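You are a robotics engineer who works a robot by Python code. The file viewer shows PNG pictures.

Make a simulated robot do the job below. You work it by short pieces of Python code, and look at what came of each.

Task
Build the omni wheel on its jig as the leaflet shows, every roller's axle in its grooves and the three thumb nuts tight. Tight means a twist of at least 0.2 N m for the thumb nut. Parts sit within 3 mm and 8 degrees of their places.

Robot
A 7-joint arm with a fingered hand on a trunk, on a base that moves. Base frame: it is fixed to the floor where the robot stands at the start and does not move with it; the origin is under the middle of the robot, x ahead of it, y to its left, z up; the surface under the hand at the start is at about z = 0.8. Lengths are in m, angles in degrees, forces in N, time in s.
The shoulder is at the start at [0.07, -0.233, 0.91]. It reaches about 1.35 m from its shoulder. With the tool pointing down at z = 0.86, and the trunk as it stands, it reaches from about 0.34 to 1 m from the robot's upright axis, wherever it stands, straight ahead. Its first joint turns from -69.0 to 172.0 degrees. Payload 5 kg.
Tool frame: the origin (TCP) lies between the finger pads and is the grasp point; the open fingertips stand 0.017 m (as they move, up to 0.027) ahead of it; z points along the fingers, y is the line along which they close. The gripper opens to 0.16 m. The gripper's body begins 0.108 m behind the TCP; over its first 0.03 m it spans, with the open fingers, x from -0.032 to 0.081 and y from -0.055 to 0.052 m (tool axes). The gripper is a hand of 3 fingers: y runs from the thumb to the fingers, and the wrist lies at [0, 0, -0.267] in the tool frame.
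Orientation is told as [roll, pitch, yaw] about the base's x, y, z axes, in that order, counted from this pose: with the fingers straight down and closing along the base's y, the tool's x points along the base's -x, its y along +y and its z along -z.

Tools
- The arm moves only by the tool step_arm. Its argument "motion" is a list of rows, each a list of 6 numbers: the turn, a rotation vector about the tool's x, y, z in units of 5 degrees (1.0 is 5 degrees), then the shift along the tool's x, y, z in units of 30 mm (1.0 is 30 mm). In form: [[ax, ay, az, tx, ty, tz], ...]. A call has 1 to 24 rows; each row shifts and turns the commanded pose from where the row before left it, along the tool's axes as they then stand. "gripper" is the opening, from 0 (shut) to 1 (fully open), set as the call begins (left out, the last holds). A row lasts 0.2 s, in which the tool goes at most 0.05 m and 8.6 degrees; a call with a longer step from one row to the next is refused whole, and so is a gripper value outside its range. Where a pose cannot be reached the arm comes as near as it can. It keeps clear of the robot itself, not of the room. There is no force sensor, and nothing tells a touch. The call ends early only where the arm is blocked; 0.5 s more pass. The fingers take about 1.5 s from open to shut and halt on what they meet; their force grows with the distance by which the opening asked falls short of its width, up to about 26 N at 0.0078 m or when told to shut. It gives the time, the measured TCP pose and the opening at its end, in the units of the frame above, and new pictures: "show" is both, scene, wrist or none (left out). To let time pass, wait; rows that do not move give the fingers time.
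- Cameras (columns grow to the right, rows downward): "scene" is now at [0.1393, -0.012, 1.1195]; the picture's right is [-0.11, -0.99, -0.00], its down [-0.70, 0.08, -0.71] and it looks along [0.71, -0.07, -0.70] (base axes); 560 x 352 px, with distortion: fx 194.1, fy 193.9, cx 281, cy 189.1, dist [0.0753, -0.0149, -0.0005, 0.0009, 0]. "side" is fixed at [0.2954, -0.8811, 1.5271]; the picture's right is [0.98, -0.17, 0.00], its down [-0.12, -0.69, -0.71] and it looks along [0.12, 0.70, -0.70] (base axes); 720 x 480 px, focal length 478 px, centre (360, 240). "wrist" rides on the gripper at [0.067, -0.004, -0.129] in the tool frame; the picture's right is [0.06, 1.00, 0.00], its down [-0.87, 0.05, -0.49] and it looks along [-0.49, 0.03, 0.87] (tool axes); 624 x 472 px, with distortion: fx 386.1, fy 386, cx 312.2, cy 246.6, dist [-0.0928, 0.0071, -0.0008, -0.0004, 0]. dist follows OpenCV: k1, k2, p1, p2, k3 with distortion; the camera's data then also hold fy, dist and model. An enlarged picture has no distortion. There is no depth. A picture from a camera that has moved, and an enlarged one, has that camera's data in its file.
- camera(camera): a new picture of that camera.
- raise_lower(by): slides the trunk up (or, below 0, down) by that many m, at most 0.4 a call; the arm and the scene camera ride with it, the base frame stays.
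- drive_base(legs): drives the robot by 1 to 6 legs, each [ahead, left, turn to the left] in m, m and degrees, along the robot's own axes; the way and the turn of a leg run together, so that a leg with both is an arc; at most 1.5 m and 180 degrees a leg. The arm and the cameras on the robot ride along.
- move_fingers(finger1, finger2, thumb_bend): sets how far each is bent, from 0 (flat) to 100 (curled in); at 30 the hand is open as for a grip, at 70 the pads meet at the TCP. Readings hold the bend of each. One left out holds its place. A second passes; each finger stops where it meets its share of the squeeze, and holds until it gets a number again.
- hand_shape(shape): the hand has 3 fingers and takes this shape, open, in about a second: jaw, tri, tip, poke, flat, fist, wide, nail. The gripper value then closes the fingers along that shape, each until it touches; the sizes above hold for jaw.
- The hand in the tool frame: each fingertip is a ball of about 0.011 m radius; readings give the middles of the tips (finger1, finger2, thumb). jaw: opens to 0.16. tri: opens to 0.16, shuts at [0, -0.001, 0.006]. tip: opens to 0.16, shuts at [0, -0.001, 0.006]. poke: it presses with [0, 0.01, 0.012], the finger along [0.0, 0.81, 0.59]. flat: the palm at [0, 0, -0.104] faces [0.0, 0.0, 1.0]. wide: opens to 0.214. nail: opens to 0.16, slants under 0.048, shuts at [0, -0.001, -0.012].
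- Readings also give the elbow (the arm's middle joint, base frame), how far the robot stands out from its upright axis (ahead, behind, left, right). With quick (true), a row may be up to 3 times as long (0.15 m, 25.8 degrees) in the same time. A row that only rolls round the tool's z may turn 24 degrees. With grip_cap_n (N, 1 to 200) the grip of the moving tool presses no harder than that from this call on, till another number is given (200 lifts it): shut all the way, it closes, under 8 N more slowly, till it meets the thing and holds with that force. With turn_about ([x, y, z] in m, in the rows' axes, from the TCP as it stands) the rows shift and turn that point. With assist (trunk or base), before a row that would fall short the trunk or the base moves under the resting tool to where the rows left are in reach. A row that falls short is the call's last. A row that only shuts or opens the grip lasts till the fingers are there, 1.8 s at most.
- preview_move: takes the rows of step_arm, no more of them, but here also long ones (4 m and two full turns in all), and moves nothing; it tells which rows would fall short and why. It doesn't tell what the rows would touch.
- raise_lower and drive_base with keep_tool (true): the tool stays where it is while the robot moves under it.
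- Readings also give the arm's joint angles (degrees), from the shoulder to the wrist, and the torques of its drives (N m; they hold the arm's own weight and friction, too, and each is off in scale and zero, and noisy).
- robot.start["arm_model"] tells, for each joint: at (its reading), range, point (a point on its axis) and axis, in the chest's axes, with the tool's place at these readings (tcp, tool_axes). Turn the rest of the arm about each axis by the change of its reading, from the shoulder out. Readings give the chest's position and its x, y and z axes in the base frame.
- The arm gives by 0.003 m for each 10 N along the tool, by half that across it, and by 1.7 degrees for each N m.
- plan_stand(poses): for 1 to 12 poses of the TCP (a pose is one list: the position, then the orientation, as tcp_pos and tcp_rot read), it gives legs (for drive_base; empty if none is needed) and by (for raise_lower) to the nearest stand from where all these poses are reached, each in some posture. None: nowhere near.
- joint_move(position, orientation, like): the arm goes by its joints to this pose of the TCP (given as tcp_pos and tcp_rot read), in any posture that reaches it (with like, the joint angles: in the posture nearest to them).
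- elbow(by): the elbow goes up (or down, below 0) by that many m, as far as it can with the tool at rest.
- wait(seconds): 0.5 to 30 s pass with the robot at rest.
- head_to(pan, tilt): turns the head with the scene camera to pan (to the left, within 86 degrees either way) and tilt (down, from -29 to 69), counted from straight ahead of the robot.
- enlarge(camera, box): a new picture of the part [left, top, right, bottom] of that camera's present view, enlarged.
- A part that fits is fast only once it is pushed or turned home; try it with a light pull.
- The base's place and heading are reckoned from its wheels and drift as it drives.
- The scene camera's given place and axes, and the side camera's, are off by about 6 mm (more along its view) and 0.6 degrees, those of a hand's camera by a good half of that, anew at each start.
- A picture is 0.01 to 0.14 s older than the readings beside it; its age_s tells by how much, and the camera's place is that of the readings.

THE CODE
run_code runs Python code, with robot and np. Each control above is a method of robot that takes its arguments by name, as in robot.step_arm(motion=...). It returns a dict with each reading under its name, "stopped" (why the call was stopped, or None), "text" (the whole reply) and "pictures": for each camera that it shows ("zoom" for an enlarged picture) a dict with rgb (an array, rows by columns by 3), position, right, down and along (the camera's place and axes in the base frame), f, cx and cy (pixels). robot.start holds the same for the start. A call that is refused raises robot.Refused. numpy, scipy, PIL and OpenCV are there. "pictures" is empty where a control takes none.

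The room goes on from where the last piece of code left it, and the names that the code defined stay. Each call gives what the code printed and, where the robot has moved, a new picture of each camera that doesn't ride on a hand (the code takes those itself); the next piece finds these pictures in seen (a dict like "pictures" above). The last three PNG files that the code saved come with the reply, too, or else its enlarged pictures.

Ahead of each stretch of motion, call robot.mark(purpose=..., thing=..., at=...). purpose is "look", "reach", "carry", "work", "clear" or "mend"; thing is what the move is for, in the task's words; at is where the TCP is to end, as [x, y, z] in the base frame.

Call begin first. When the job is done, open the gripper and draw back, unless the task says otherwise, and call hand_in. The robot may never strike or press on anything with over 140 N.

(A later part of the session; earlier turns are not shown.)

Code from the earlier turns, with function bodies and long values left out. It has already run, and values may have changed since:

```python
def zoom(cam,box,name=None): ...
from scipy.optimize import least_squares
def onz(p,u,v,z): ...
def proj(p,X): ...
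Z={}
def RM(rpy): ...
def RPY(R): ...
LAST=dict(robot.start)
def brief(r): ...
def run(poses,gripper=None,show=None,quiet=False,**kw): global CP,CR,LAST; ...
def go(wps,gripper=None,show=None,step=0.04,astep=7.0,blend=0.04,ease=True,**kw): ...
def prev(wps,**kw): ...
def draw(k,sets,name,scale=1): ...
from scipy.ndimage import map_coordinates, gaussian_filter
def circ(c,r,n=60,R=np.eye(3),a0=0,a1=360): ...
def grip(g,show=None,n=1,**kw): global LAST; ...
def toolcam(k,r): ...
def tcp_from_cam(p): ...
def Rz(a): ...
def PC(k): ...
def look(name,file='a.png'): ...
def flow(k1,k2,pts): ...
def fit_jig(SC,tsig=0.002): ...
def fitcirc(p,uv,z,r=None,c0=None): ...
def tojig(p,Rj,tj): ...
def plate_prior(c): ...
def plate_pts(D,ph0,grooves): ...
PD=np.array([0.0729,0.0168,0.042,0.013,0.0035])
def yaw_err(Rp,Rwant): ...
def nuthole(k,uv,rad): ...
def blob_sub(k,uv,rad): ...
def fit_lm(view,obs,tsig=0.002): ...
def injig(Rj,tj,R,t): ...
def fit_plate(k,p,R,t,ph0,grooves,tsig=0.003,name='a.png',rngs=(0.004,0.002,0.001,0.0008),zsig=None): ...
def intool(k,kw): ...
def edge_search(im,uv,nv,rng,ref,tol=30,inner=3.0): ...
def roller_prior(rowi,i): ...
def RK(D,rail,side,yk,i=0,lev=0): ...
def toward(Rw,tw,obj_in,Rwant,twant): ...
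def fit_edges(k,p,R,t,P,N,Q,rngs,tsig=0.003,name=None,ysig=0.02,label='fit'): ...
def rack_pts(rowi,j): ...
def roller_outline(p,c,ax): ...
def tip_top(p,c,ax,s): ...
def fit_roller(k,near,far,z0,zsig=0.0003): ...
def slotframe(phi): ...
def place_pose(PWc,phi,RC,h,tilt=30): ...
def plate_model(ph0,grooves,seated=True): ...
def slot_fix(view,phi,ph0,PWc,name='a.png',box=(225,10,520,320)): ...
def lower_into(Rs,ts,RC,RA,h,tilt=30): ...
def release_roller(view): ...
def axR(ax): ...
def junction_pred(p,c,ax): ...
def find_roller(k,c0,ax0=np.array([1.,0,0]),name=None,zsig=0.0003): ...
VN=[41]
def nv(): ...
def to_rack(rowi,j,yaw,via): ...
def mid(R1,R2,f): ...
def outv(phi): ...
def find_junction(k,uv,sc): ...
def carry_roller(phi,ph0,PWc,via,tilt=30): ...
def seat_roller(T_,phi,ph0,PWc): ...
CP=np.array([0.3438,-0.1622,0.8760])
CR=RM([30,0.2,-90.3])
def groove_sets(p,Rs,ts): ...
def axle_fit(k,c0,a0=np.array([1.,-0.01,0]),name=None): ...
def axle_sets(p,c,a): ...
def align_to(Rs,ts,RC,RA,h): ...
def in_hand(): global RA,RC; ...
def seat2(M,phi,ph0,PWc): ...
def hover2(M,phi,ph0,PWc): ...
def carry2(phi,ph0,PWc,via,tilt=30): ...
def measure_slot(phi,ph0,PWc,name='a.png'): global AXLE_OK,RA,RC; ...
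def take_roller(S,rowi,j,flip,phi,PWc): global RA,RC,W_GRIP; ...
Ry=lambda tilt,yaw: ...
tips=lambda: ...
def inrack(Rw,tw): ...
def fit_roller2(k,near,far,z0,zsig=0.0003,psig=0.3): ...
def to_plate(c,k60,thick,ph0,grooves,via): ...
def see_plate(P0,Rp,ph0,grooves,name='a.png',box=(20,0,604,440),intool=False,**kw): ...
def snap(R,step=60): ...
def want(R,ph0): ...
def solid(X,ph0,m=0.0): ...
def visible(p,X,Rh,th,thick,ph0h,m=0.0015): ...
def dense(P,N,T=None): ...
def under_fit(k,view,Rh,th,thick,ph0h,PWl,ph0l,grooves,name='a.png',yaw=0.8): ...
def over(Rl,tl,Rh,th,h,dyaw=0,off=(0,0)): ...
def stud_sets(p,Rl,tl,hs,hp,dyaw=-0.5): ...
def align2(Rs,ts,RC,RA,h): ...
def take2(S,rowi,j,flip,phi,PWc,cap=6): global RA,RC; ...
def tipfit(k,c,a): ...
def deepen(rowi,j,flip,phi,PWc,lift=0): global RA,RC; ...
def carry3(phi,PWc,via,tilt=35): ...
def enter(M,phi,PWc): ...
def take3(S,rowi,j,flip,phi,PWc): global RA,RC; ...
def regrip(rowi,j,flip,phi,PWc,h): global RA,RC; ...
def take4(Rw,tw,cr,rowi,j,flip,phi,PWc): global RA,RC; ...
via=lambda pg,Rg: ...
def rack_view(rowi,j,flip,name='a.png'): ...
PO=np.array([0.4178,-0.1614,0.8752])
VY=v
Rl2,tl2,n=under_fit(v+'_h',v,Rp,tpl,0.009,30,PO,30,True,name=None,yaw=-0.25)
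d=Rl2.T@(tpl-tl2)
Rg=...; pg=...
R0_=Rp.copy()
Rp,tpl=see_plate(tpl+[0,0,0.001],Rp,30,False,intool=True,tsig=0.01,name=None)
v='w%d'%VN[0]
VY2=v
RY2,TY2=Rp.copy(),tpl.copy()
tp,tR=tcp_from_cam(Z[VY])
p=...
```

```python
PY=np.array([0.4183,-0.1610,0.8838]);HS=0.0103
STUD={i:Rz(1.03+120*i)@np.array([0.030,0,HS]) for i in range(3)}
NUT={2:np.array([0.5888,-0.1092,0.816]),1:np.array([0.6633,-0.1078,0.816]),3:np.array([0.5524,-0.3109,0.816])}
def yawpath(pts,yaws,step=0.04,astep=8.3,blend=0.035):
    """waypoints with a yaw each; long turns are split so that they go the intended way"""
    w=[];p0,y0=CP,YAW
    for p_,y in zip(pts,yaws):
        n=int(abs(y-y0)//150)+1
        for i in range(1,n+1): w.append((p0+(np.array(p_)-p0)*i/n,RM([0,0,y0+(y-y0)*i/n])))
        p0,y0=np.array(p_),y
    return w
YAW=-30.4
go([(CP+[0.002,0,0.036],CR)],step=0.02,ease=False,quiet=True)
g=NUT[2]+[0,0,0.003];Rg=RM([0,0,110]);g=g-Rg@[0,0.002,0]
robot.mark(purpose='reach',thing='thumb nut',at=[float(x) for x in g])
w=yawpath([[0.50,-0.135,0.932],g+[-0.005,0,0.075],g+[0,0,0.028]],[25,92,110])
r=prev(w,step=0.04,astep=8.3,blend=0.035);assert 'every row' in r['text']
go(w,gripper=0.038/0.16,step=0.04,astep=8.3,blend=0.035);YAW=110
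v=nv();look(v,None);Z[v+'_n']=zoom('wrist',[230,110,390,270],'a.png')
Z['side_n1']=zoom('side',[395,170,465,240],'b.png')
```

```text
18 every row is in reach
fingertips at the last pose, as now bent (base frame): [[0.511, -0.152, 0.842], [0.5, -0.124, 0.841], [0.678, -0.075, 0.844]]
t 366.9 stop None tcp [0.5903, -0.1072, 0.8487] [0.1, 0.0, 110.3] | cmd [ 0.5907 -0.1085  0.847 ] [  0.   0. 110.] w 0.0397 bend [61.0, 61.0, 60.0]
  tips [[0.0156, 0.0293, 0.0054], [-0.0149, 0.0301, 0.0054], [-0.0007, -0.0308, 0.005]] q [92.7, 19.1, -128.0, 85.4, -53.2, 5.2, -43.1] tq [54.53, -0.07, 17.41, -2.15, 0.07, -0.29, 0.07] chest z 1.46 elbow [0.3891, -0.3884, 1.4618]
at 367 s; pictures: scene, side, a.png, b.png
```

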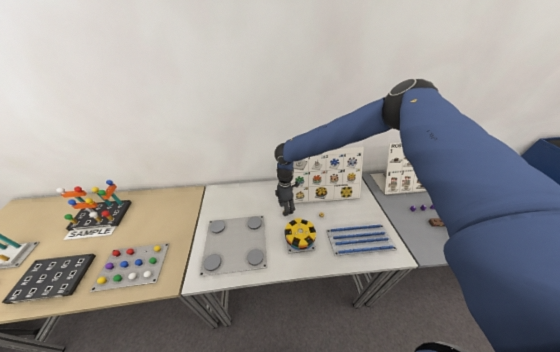

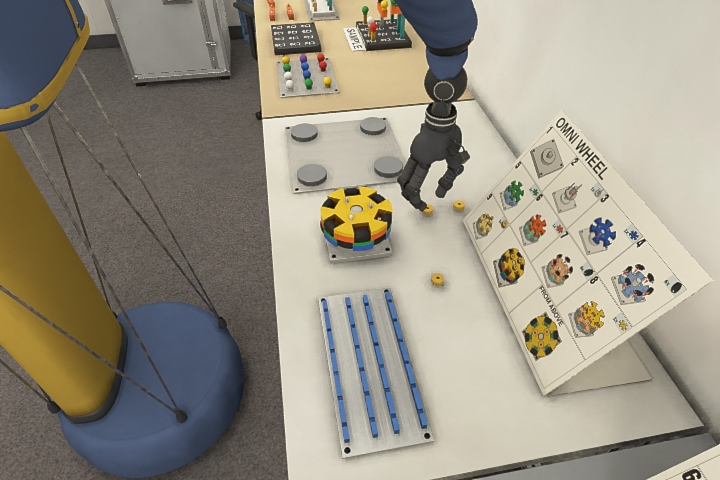

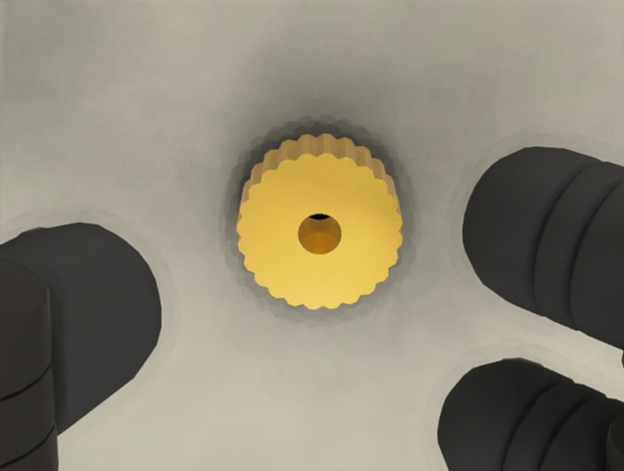

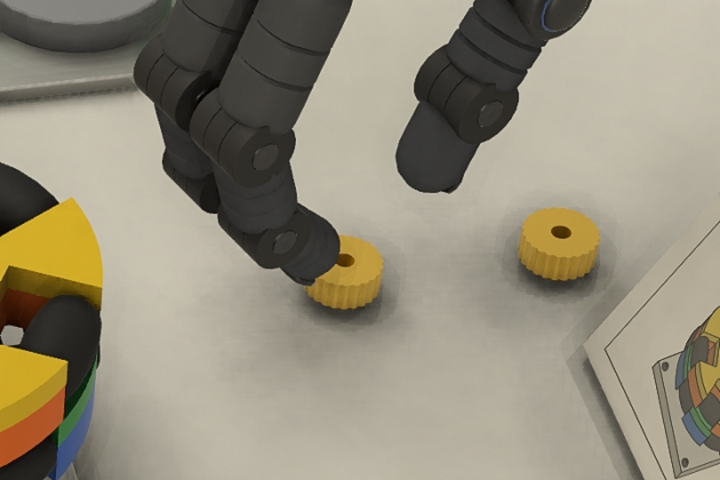

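```python
def nut_fit(k,c0,name=None,quiet=False):
    """middle of the nut's top face in the tool frame, at the depth c0[2], from the rim of its hole"""
    p=toolcam(k,None);im=gaussian_filter(Z[k]['rgb'].astype(float),(0.8,0.8,0));g=im[...,0]+im[...,1];c=np.array(c0,float)
    an=np.radians(np.arange(0,360,7.5));D=np.c_[np.cos(an),np.sin(an),0*an]
    # coarse: the darkest disc inside bright ground
    best=None
    for dx in np.arange(-0.005,0.0051,0.0005):
        for dy in np.arange(-0.005,0.0051,0.0005):
            q=c+[dx,dy,0];a=proj(p,q+D*0.0042);b=proj(p,q+D*0.0026)
            s=np.percentile(map_coordinates(g,a.T[::-1],order=1)-map_coordinates(g,b.T[::-1],order=1),25)
            if best is None or s>best[0]: best=(s,q)
    c=best[1]
    for it in range(2):
        rs=np.arange(0.0024,0.0046,0.00002);E=[]
        for d in D:
            U=proj(p,c+rs[:,None]*d);pr=map_coordinates(g,U.T[::-1],order=1);hi=pr[-15:].mean();pr=np.clip(pr,hi*0.72,None);gr=np.gradient(pr);i=gr.argmax();E.append(c+rs[i]*d)
        E=np.array(E);s=least_squares(lambda x:(np.hypot(E[:,0]-x[0],E[:,1]-x[1])-x[2])/5e-5,[c[0],c[1],0.0034],x_scale=0.001,loss='cauchy');c=np.r_[s.x[:2],c[2]]
    if not quiet: print('nut',c,'hole r',round(s.x[2],5),'inl',(np.abs(s.fun)<2).sum(),'contrast',round(best[0]))
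    if name: draw(k,[proj(p,np.vstack([c+D*s.x[2],c+D*0.013]))],name,1.3)
    return c,s.x[2],(np.abs(s.fun)<2).sum()
tp,tR=tcp_from_cam(Z[v]);h=(tp[2]+LAST['tcp_pos'][2])/2-0.816;print(tp,h)
c,rh,n=nut_fit(v+'_n',[0,0.002,h],'a.png')
assert n>30
NG=np.array([0,0.002,0.0026])
pg=CP+CR@(c-NG);print(pg)
go([(pg+[0,0,0.012],CR),(pg,CR)],step=0.012,blend=0.004)
v=nv();look(v,None);Z[v+'_n']=zoom('wrist',[230,160,390,320]);tp,tR=tcp_from_cam(Z[v]);h=(tp[2]+LAST['tcp_pos'][2])/2-0.816
c,rh,n=nut_fit(v+'_n',[0,0.002,h],'b.png')
Z['side_n2']=zoom('side',[400,180,460,240],'c.png')
```

```text
[ 0.5907 -0.1066  0.8486] 0.03264340874405036
nut [0.0013 0.0019 0.0326] hole r 0.00336 inl 47 contrast 162
[ 0.5912 -0.1097  0.817 ]
t 368.0 stop None tcp [0.5909, -0.1076, 0.8182] [0.2, 0.0, 110.2] | cmd [ 0.5912 -0.1097  0.817 ] [  0.   0. 110.] w 0.0396 bend [61.0, 61.0, 60.0]
  tips [[0.0156, 0.0293, 0.0054], [-0.0149, 0.0301, 0.0054], [-0.0007, -0.0308, 0.005]] q [90.4, 18.5, -128.4, 83.1, -52.0, 4.5, -44.1] tq [55.33, -0.05, 16.23, -1.71, 0.06, -0.25, 0.04] chest z 1.46 elbow [0.3925, -0.384, 1.4418]
nut [-0.0001  0.0023  0.0022] hole r 0.00334 inl 48 contrast 172
at 368 s; pictures: scene, side, a.png, b.png, c.png
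```

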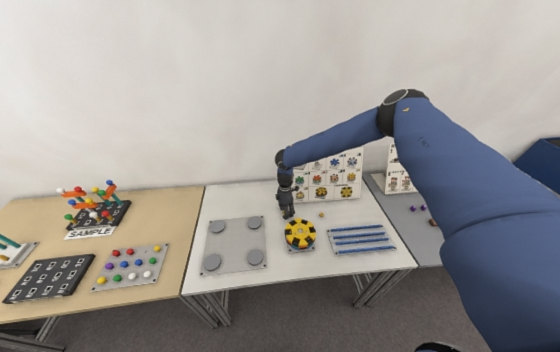

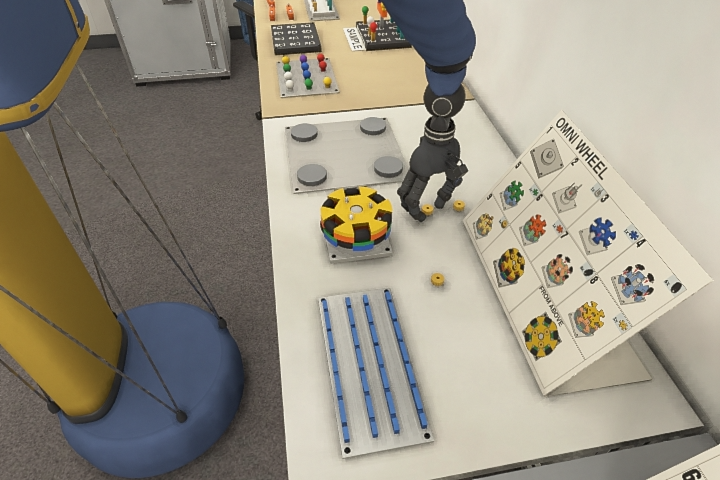

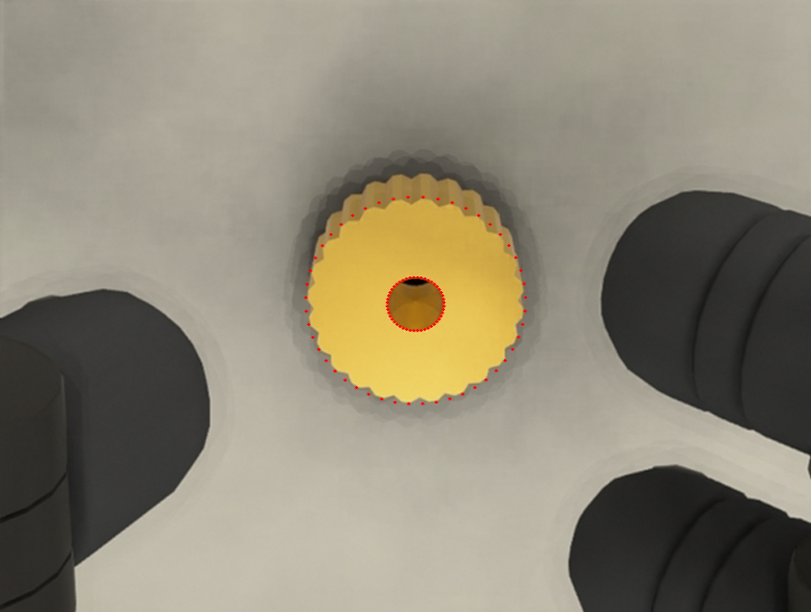

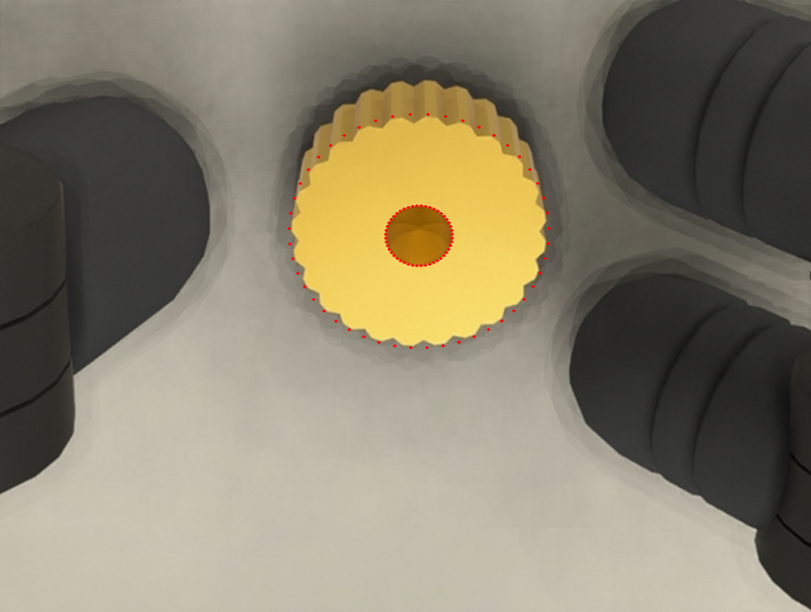

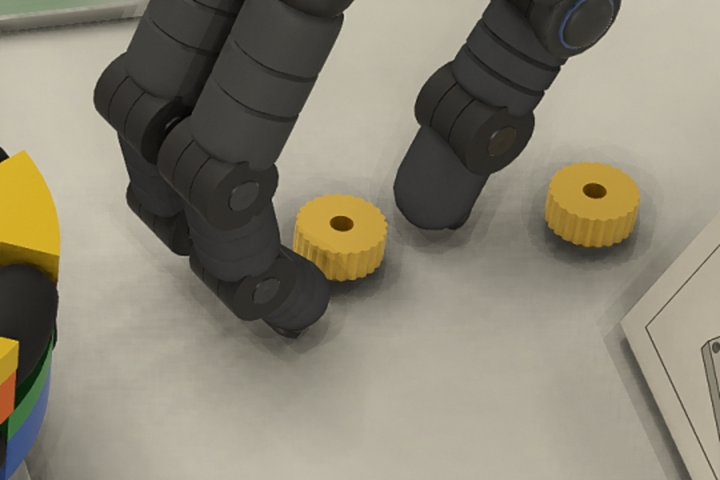

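```python
def fingers(f,t):
    global LAST
    LAST=robot.move_fingers(finger1=float(f),finger2=float(f),thumb_bend=float(t));brief(LAST);return LAST
r=fingers(72,65.5)
v=nv();look(v,None);Z[v+'_n']=zoom('wrist',[230,160,390,320]);tp,tR=tcp_from_cam(Z[v]);h=(tp[2]+LAST['tcp_pos'][2])/2-0.816
c,rh,n=nut_fit(v+'_n',[0,0.001,h],'b.png')
Z['side_n3']=zoom('side',[400,180,460,240],'c.png')
print(r['text'][:600])
```

```text
t 369.3 stop None tcp [0.5903, -0.1085, 0.8196] [0.0, 0.0, 110.2] | cmd [ 0.5912 -0.1097  0.817 ] [  0.   0. 110.] w 0.0326 bend [65.0, 69.0, 64.0]
  tips [[0.0152, 0.0191, 0.007], [-0.0153, 0.0142, 0.0047], [0.0008, -0.0263, 0.0045]] q [90.4, 18.5, -128.4, 83.2, -52.0, 4.3, -44.0] tq [53.98, 0.16, 17.28, -1.32, -0.18, -0.25, -0.03] chest z 1.46 elbow [0.3925, -0.384, 1.4418]
nut [ 0.0008 -0.0031  0.0038] hole r 0.0034 inl 48 contrast 128
time_s: 369.3
tcp_pos: [0.5903, -0.1085, 0.8196]
tcp_rot: [0.0, 0.0, 110.2]
grip_width: 0.0326
shape: fingers
bend: [65.0, 69.0, 64.0]
fingertips: [[0.0152, 0.0191, 0.007], [-0.0153, 0.0142, 0.0047], [0.0008, -0.0263, 0.0045]]
joint angles: [90.4, 18.5, -128.4, 83.2, -52.0, 4.3, -44.0]
joint torques: [53.98, 0.16, 17.28, -1.32, -0.18, -0.25, -0.03]
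elbow: [0.3925, -0.384, 1.4418]
trunk travel left (down, up): [-0.852, 0.088]
robot x, y, heading: [-0.2214, -0.0049, -0.0]
stands out: [0.891, 0.28, 0.28, 0.487]
chest position: [-0.2144, -0.004, 1.46]
chest axes: [[1.0, -0.0001, -0.0052], [0.0001,
at 370 s; pictures: scene, side, b.png, c.png
```

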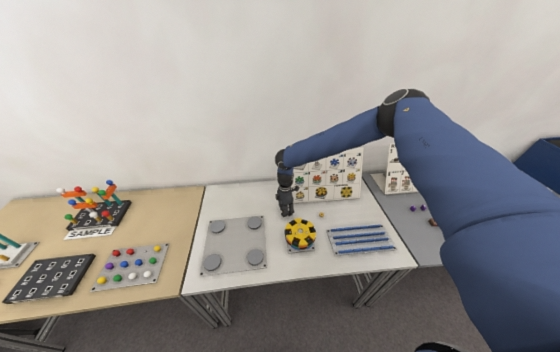

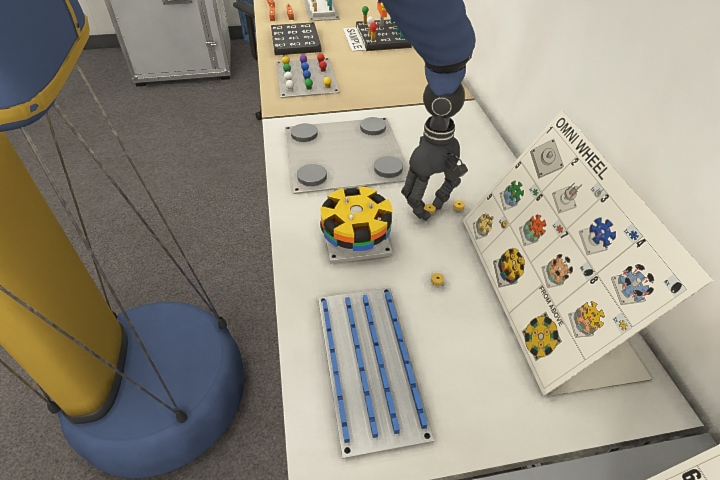

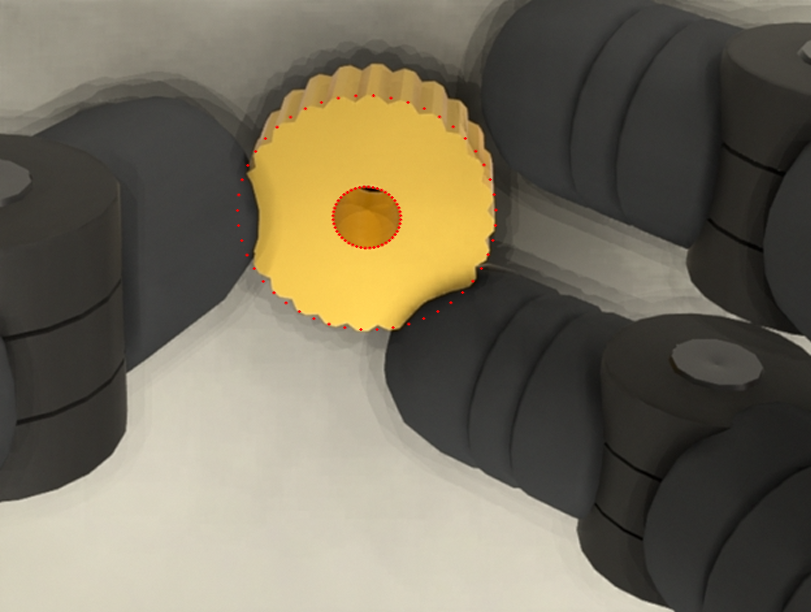

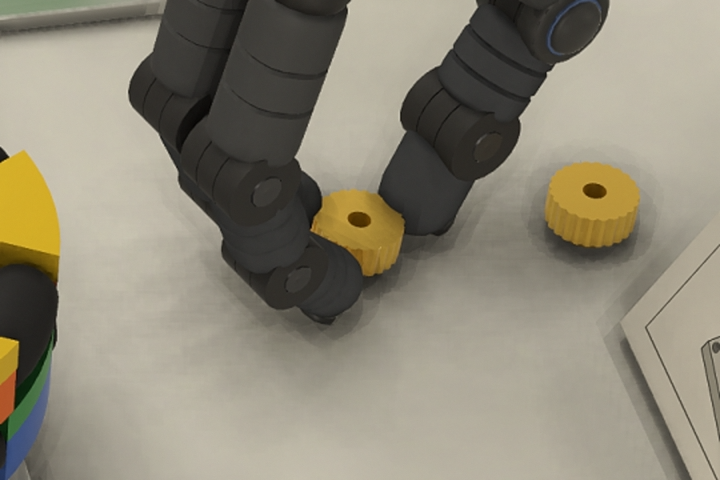

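```python
robot.mark(purpose='mend',thing='thumb nut',at=[float(x) for x in CP])
pg=CP+CR@[0.0006,-0.0056,0]+[0,0,0.0012]
run([(CP+[0,0,0.0012],CR),((CP+pg)/2+[0,0,0.0006],CR),(pg,CR)],gripper=0.032/0.16)
r=grip(0,grip_cap_n=10)
v=nv();look(v,None);Z[v+'_n']=zoom('wrist',[230,160,390,320]);tp,tR=tcp_from_cam(Z[v]);h=(tp[2]+LAST['tcp_pos'][2])/2-0.816
c,rh,n=nut_fit(v+'_n',[0,0.002,h],'b.png')
Z['side_n4']=zoom('side',[400,180,460,240],'c.png')
```

```text
t 370.8 stop None tcp [0.5956, -0.1064, 0.8194] [0.1, 0.0, 110.2] | cmd [ 0.5967 -0.1083  0.8182] [  0.   0. 110.] w 0.0365 bend [62.0, 63.0, 59.0]
  tips [[0.0146, 0.0262, 0.0066], [-0.0151, 0.0254, 0.0055], [0.0001, -0.0346, 0.0049]] q [90.3, 18.1, -128.3, 82.3, -52.1, 4.9, -44.4] tq [55.52, -0.12, 16.81, -1.36, 0.07, -0.36, 0.02] chest z 1.46 elbow [0.3926, -0.3806, 1.443]
t 371.9 stop None tcp [0.5956, -0.1063, 0.8196] [0.1, 0.0, 110.2] | cmd [ 0.5967 -0.1083  0.8182] [  0.   0. 110.] w 0.0128 bend [67.0, 68.0, 65.0]
  tips [[0.0147, 0.0161, 0.0074], [-0.0156, 0.0131, 0.0068], [0.0, -0.0233, 0.0054]] q [90.3, 18.1, -128.3, 82.3, -52.1, 4.9, -44.4] tq [54.47, -0.26, 17.47, -1.04, 0.04, -0.32, 0.09] chest z 1.46 elbow [0.3926, -0.3806, 1.443]
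nut [0.0012 0.0001 0.0035] hole r 0.00335 inl 48 contrast 159
at 372 s; pictures: scene, side, b.png, c.png
```

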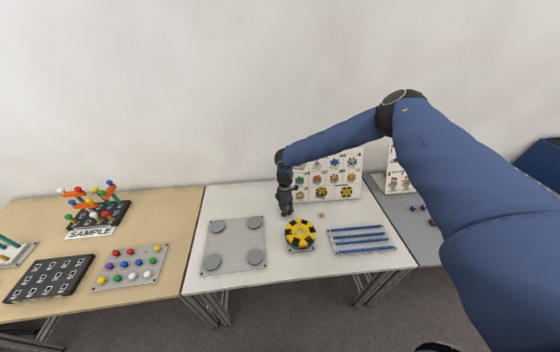

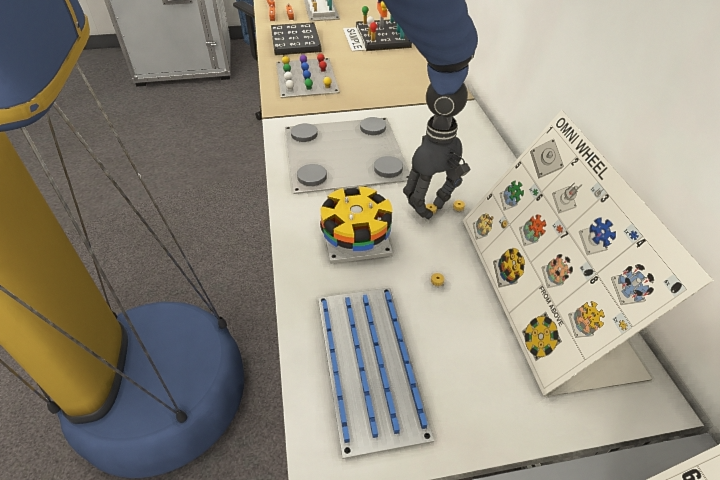

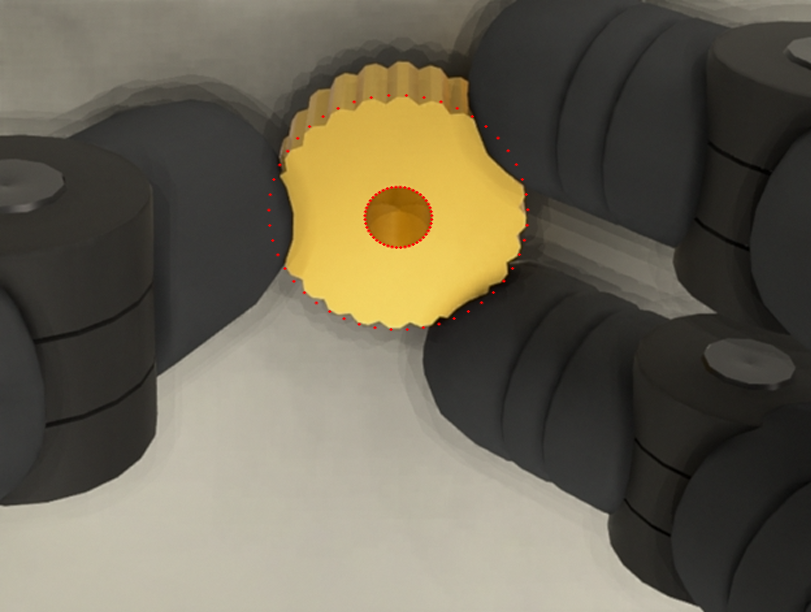

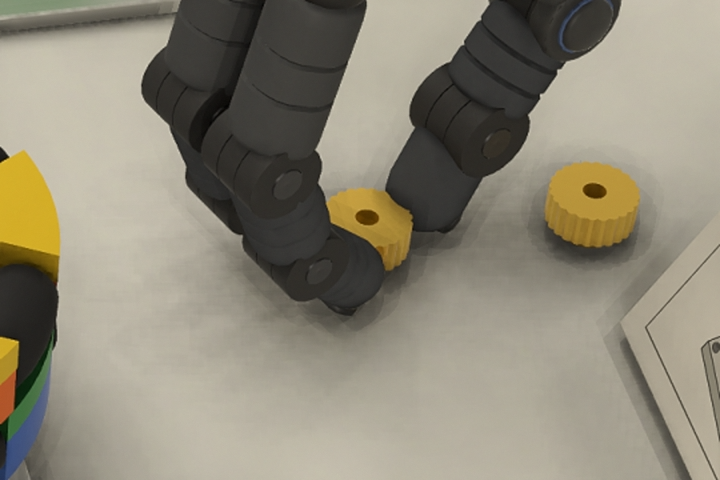

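```python
def stud_w(i): return PY+Rz(-0.2)@STUD[i]
robot.mark(purpose='carry',thing='thumb nut',at=[float(x) for x in stud_w(0)+[0,0,0.016]])
go([(CP+[0,0,0.016],CR)],step=0.008,ease=False)
v=nv();look(v,None);Z[v+'_n']=zoom('wrist',[230,160,390,320]);NC,rh,n=nut_fit(v+'_n',c,'b.png')
assert np.abs(NC-c).max()<0.0012 and n>35
Y0=238;Rg=RM([0,0,Y0]);p1=stud_w(0)+[0,0,0.015+0.006]-Rg@NC;print(p1)
w=yawpath([CP+[-0.012,-0.005,0.075],[0.50,-0.145,0.936],p1+[0.002,0,0.014],p1],[130,185,234,Y0])
r=prev(w,step=0.03,astep=8.3,blend=0.025);assert 'every row' in r['text']
go(w,step=0.03,astep=8.3,blend=0.025);YAW=Y0
def see_wheel(name='a.png'):
    v=nv();look(v,None);k=v+'_pl';Z[k]=zoom('wrist',[60,0,560,400]);tp,tR=tcp_from_cam(Z[v])
    Rw,tw,n=fit_edges(k,toolcam(k,None),tR.T@Rz(YY),tR.T@(PY-tp),*YM,(0.003,0.0015,0.0008),name=name,ysig=0.02,label='wheel')
    print('wheel world',tp+tR@tw,RPY(tR@Rw@np.diag([-1,1,-1])));return v,Rw,tw,n
YY=-0.2;P_,N_,T_=plate_pts(PD,30,False);print(np.unique(T_,return_counts=True))
YM=plate_model(30,False)
v,Rw,tw,n=see_wheel()
Z[v+'_n']=zoom('wrist',[230,160,390,320]);NC,rh,n=nut_fit(v+'_n',NC,'b.png')
Z['side_n5']=zoom('side',[335,160,405,230],'c.png')
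```

```text
t 372.7 stop None tcp [0.5962, -0.1062, 0.8354] [0.1, 0.0, 110.2] | cmd [ 0.5967 -0.1083  0.8342] [  0.   0. 110.] w 0.0129 bend [67.0, 69.0, 65.0]
  tips [[0.0143, 0.0147, 0.0075], [-0.0151, 0.0118, 0.0062], [0.0002, -0.0215, 0.0051]] q [91.4, 18.6, -127.8, 83.5, -53.0, 5.1, -44.0] tq [55.3, 0.52, 17.32, -2.1, -0.21, -0.29, -0.09] chest z 1.46 elbow [0.3907, -0.3827, 1.4517]
nut [0.0013 0.0005 0.0035] hole r 0.00339 inl 47 contrast 128
[ 0.4471 -0.1614  0.9186]
17 every row is in reach
fingertips at the last pose, as now bent (base frame): [[0.468, -0.156, 0.912], [0.45, -0.18, 0.913], [0.43, -0.15, 0.914]]
t 376.5 stop None tcp [0.4472, -0.1605, 0.9185] [-0.4, 0.3, -121.7] | cmd [ 0.4471 -0.1614  0.9186] [   0.    0. -122.] w 0.0128 bend [68.0, 69.0, 65.0]
  tips [[0.0151, 0.015, 0.0051], [-0.0151, 0.0118, 0.0062], [0.0002, -0.0215, 0.0051]] q [99.1, 31.0, -127.6, 111.0, -56.3, -4.0, -162.1] tq [49.33, -0.49, 17.74, 0.52, -0.13, -0.25, 0.01] chest z 1.4648 elbow [0.3437, -0.4993, 1.5171]
(array([0, 1, 2, 3, 4]), array([54, 60, 42, 24, 36]))
wheel n 90 inl 82 mad 0.32 t [-0.0171 -0.0235  0.0352] rot [-0.09  0.    0.  ]
wheel world [ 0.4187 -0.1613  0.8841] [-0.0945  0.0005 -0.1964]
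nut [0.0011 0.0003 0.0035] hole r 0.00339 inl 47 contrast 149
at 377 s; pictures: scene, side, a.png, b.png, c.png
```

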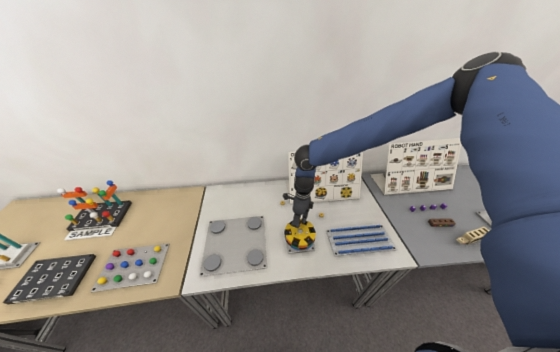

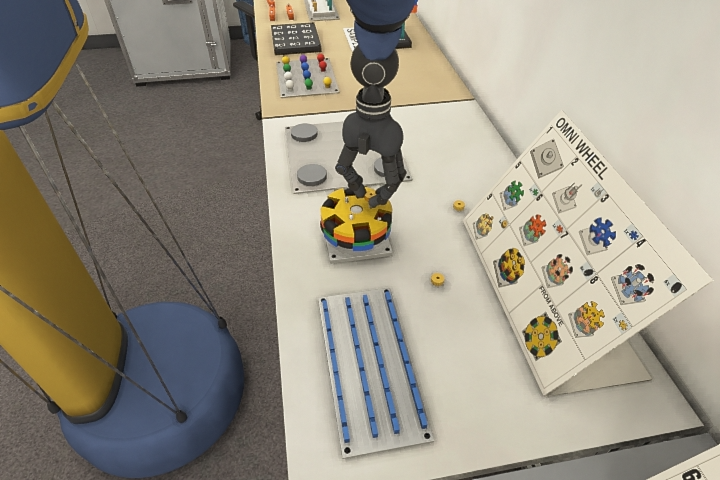

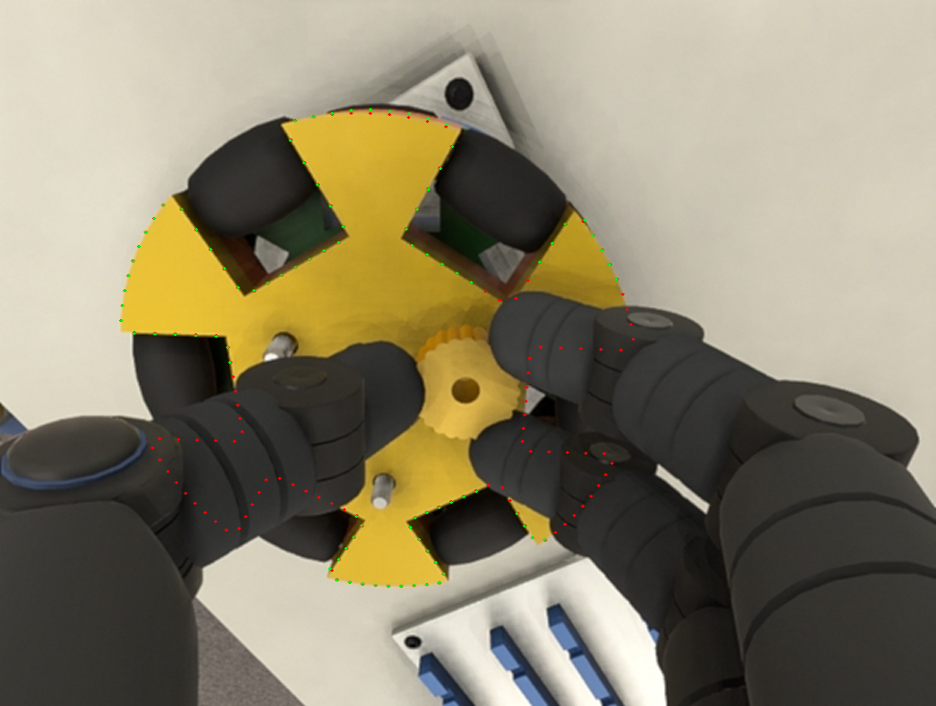

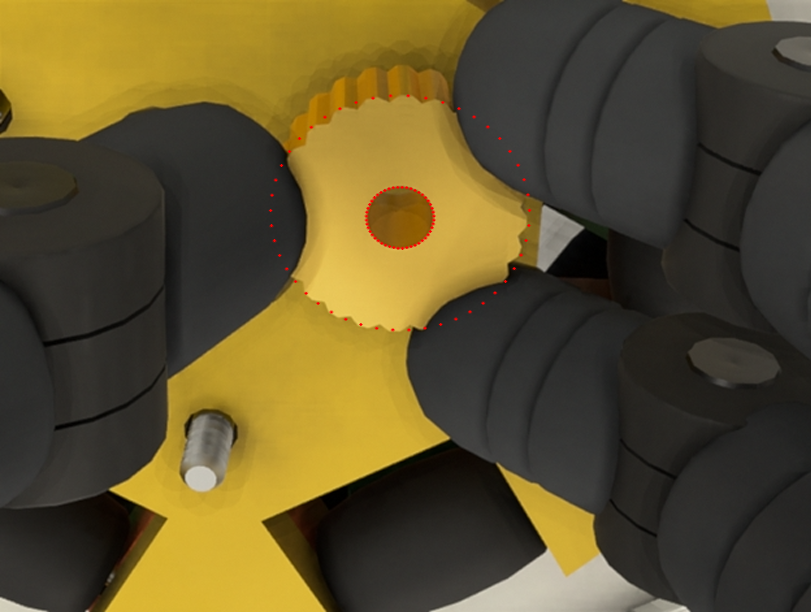

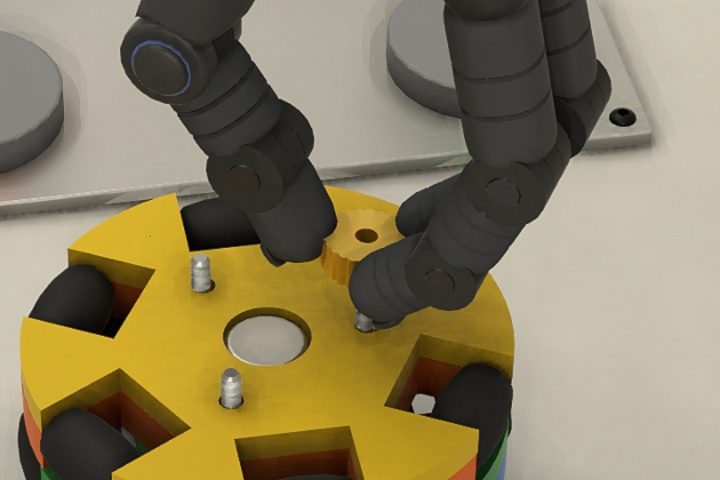

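```python
def nut_rel(Rw,tw,NC,i):
    d=Rw.T@(NC+[0,0,0.015]-tw)-STUD[i];print('nut mouth over the stud tip',d,'tool z in wheel',Rw.T@[0,0,1]);return d
d=nut_rel(Rw,tw,NC,0)
p=tojig(toolcam(v+'_n',None),Rw,tw);print('stud 2 seen',onz(p,201/1.3,478/1.3,HS),STUD[2])
def side_wheel(k,name=None):
    return fit_edges(k,PC(k),Rz(YY),PY+[0.0014,0.0008,0.0008],*YM,(0.003,0.0015,0.0008),name=name,ysig=0.01,tsig=0.001,label='side')
Z['side_n5b']=zoom('side',[310,165,400,255]);Ro,to,n=side_wheel('side_n5b')
q=tojig(PC('side_n5'),Ro,to)
print('studs',onz(q,201,258,HS),STUD[1],onz(q,231,372,HS),STUD[2]);print('nut top',onz(q,366,236,HS+d[2]+0.015),STUD[0])
p=toolcam(v+'_n',None)
draw(v+'_n',[proj(p,circ(NC,0.0129,60)),proj(p,circ(NC+[0,0,0.010],0.0129,60))],'a.png',1.5)
k0='w%d_n'%(VN[0]-2);p=toolcam(k0,None);draw(k0,[proj(p,circ(c,0.0129,60)),proj(p,circ(c+[0,0,0.010],0.0129,60))],'b.png',1.5)
```

```text
nut mouth over the stud tip [-0.0001  0.0024  0.0063] tool z in wheel [-0.0017  0.0079 -1.    ]
stud 2 seen [-0.0153 -0.0266  0.0103] [-0.0145 -0.0262  0.0103]
side n 109 inl 107 mad 0.19 t [ 0.4195 -0.1615  0.8854] rot [0.01 0.02 0.17]
studs [-0.0153  0.0262  0.0103] [-0.0155  0.0257  0.0103] [-0.0146 -0.0253  0.0103] [-0.0145 -0.0262  0.0103]
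nut top [0.0298 0.0027 0.0316] [0.03   0.0005 0.0103]
at 377 s; pictures: a.png, b.png
```

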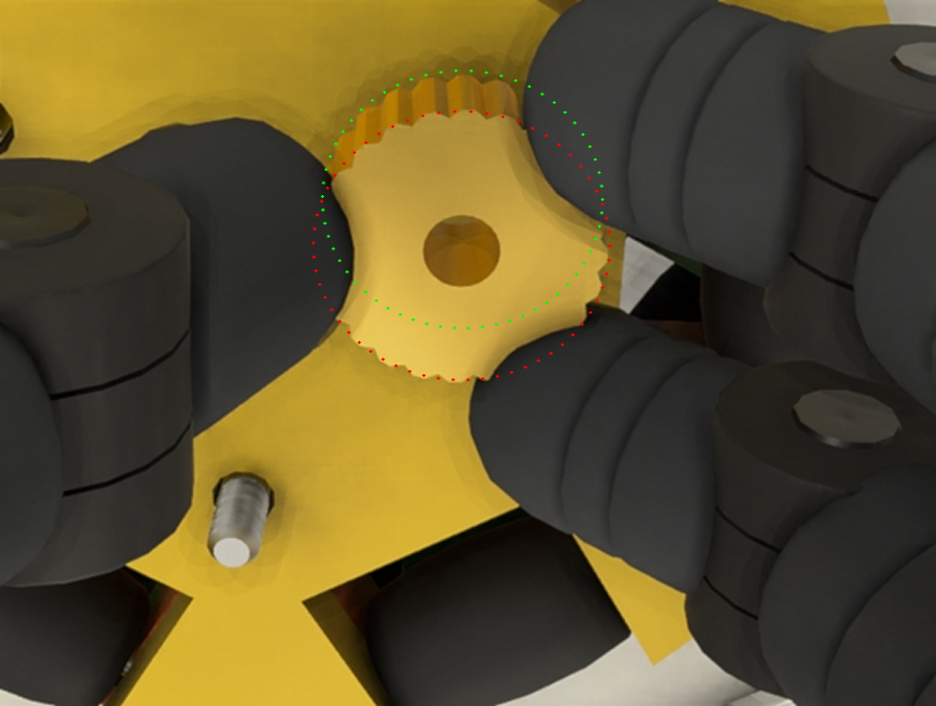

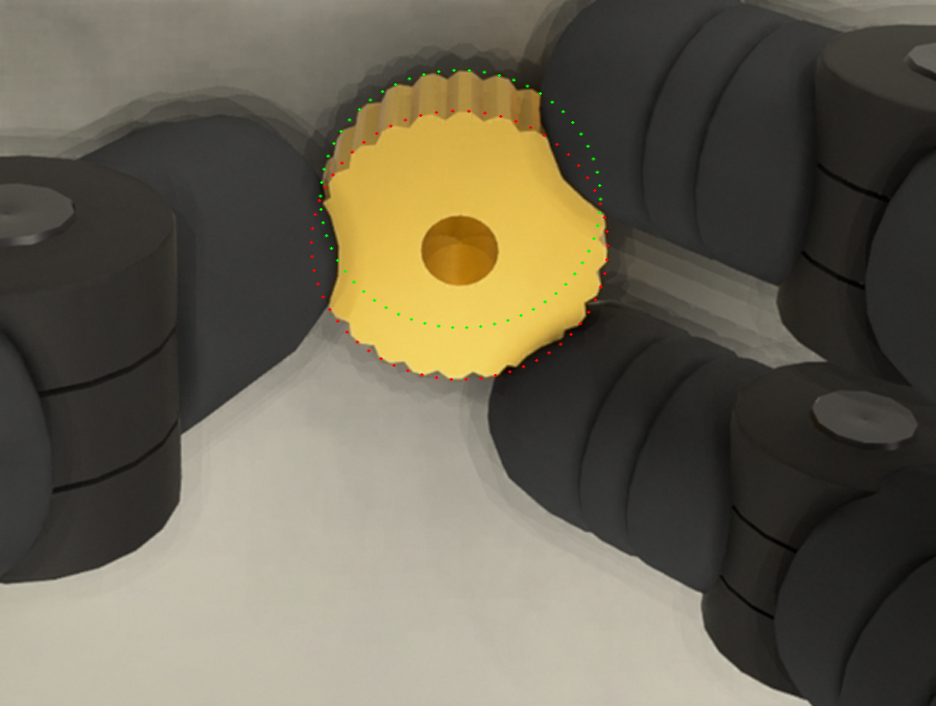

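```python
go([(CP+[0.0002,-0.0016,-0.002],CR),(CP+[0.0002,-0.0016,-0.0048],CR)],step=0.003,blend=0.001)
def check_nut(i,name='b.png',side=True):
    global NC
    v,Rw,tw,n=see_wheel(None)
    Z[v+'_n']=zoom('wrist',[230,160,390,320]);c2,rh,m=nut_fit(v+'_n',NC)
    if m>30: NC=c2
    p=toolcam(v+'_n',None)
    if name: draw(v+'_n',[proj(p,circ(NC,0.0129,60)),proj(p,circ(NC+[0,0,0.010],0.0129,60))],name,1.3)
    d=nut_rel(Rw,tw,NC,i)
    if side: Z[v+'_side']=zoom('side',[330,170,400,240],'c.png')
    return v,Rw,tw,d
v,Rw,tw,d=check_nut(0)
```

```text
t 377.2 stop None tcp [0.4484, -0.1622, 0.9141] [-0.3, 0.3, -121.9] | cmd [ 0.4473 -0.163   0.9138] [   0.    0. -122.] w 0.0128 bend [68.0, 69.0, 65.0]
  tips [[0.0151, 0.015, 0.0051], [-0.0151, 0.0118, 0.0062], [0.0002, -0.0215, 0.0051]] q [98.7, 31.1, -127.7, 110.7, -56.1, -4.2, -162.3] tq [49.64, -0.85, 19.06, 2.01, 0.07, -0.5, -0.06] chest z 1.4647 elbow [0.3412, -0.5003, 1.5187]
wheel n 89 inl 82 mad 0.31 t [-0.0154 -0.0242  0.0304] rot [-0.05 -0.02 -0.02]
wheel world [ 0.4173 -0.1619  0.8848] [-0.0549 -0.0184 -0.2226]
nut [0.0011 0.0003 0.0035] hole r 0.00339 inl 48 contrast 179
nut mouth over the stud tip [-0.0005  0.0006  0.0015] tool z in wheel [-0.0031  0.0081 -1.    ]
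at 377 s; pictures: scene, side, b.png, c.png
```

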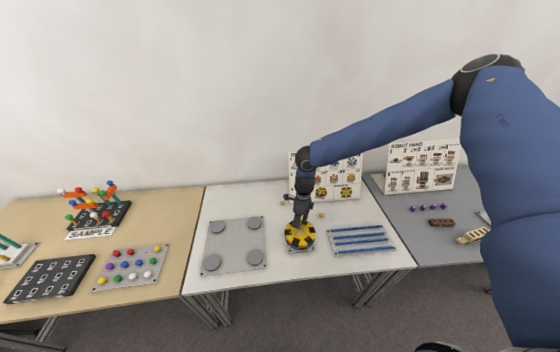

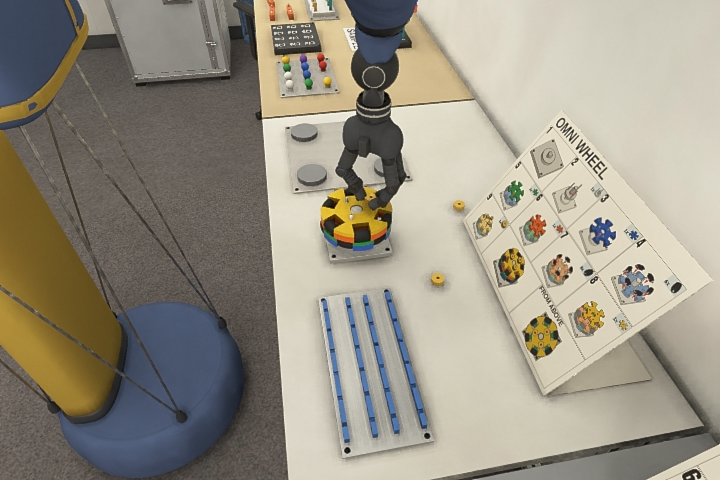

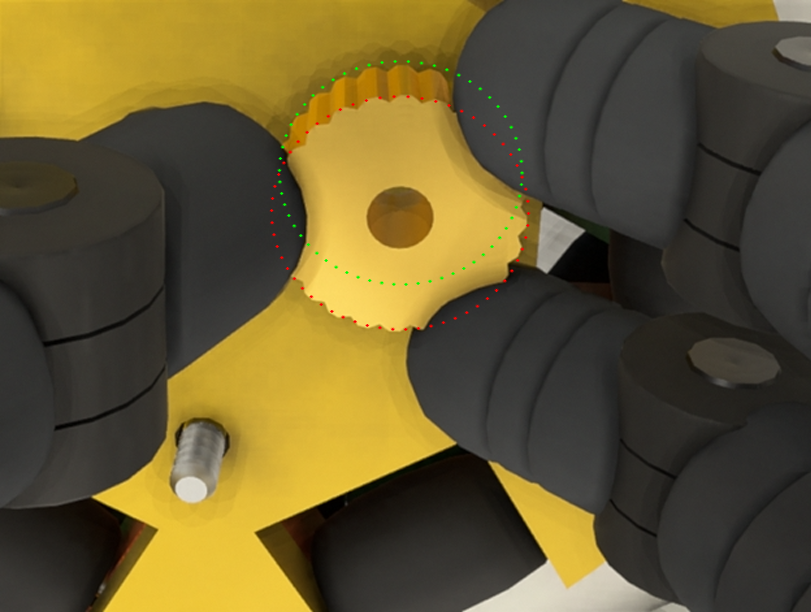

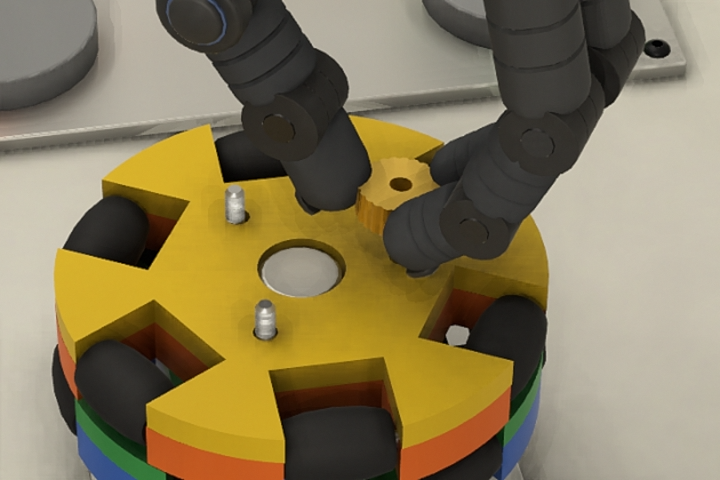

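```python
go([(CP+[0.0004,0,-0.0015],CR),(CP+[0.0004,0,-0.0046],CR)],step=0.0016,blend=0.0003,ease=False)
v,Rw,tw,d=check_nut(0)
```

```text
t 378.1 stop None tcp [0.4483, -0.1627, 0.9104] [-0.3, 0.3, -121.9] | cmd [ 0.4477 -0.163   0.9092] [   0.    0. -122.] w 0.0128 bend [68.0, 69.0, 65.0]
  tips [[0.0151, 0.015, 0.0051], [-0.0151, 0.0118, 0.0062], [0.0002, -0.0215, 0.0051]] q [98.4, 31.0, -127.8, 110.4, -55.9, -4.4, -162.4] tq [48.25, -1.42, 17.06, 1.65, -0.08, -0.46, -0.02] chest z 1.4647 elbow [0.3442, -0.4976, 1.5142]
wheel n 89 inl 81 mad 0.35 t [-0.0159 -0.0246  0.0265] rot [-0.16 -0.04  0.06]
wheel world [ 0.4182 -0.1612  0.8845] [-0.1624 -0.037  -0.144 ]
nut [0.0011 0.0002 0.0035] hole r 0.0034 inl 48 contrast 209
nut mouth over the stud tip [ 0.0001  0.0008 -0.0024] tool z in wheel [-0.0015  0.0079 -1.    ]
at 378 s; pictures: scene, side, b.png, c.png
```

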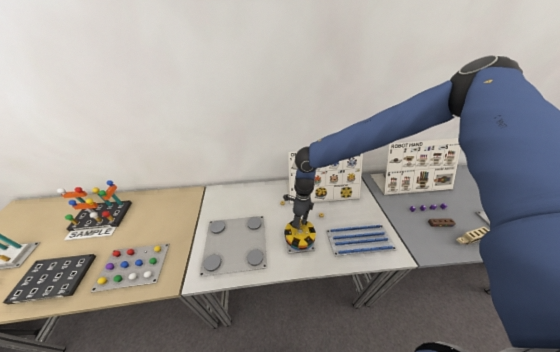

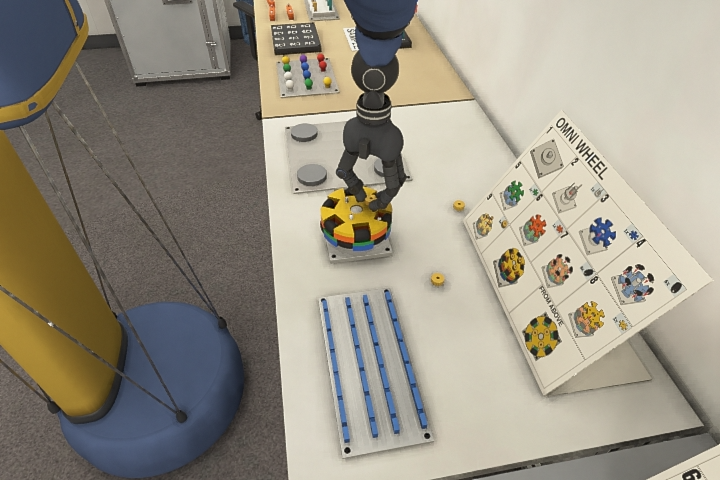

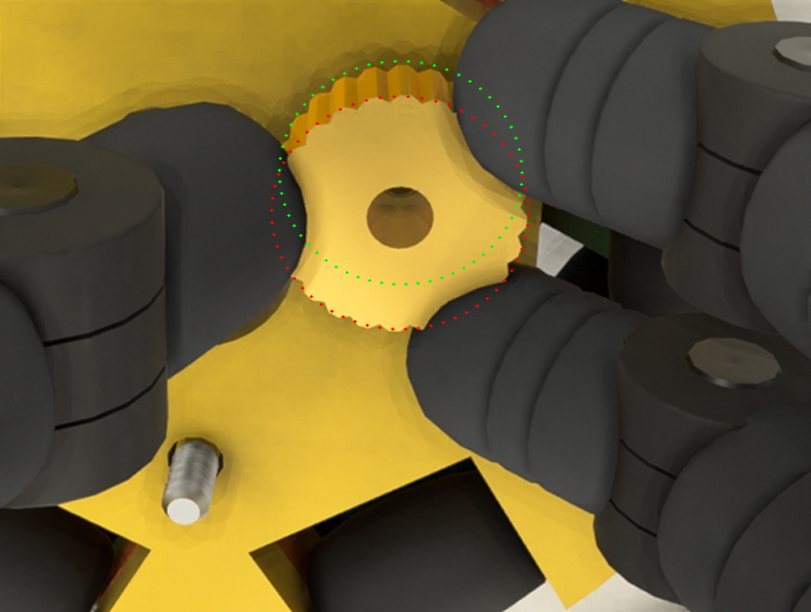

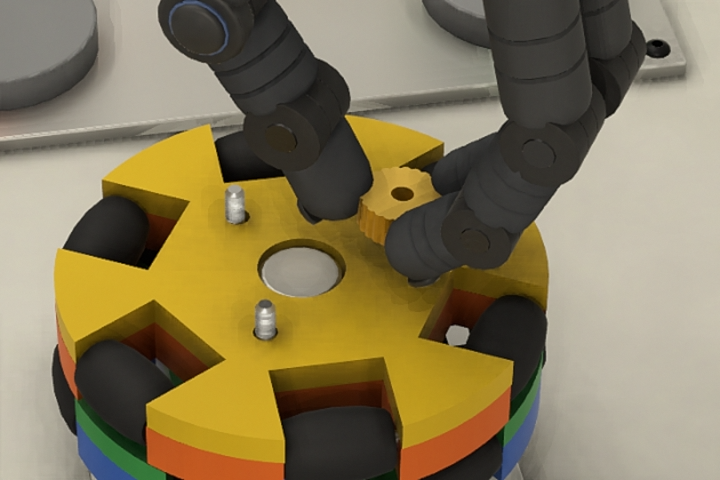

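```python
robot.mark(purpose='work',thing='thumb nut',at=[float(x) for x in stud_w(0)+[0,0,0.0085]])
go([(CP+[0,-0.0002,-0.002],CR)],step=0.001,ease=False)
v,Rw,tw,d=check_nut(0)
```

```text
t 378.9 stop None tcp [0.4486, -0.1634, 0.9095] [-0.3, 0.3, -121.9] | cmd [ 0.4477 -0.1632  0.9072] [   0.    0. -122.] w 0.0129 bend [69.0, 69.0, 65.0]
  tips [[0.0155, 0.0138, 0.0058], [-0.0151, 0.0118, 0.0062], [0.0, -0.0214, 0.0054]] q [98.1, 31.0, -127.8, 110.2, -55.8, -4.5, -162.6] tq [49.93, -2.8, 17.89, -0.01, 0.11, -0.6, -0.04] chest z 1.4647 elbow [0.3418, -0.4969, 1.514]
wheel n 91 inl 83 mad 0.32 t [-0.0158 -0.0251  0.024 ] rot [-0.13 -0.09  0.07]
wheel world [ 0.4184 -0.1625  0.8833] [-0.1286 -0.0867 -0.1336]
nut [ 0.0009 -0.0001  0.0035] hole r 0.0034 inl 48 contrast 226
nut mouth over the stud tip [ 0.0001  0.0005 -0.0049] tool z in wheel [-0.0011  0.0081 -1.    ]
at 379 s; pictures: scene, side, b.png, c.png
```

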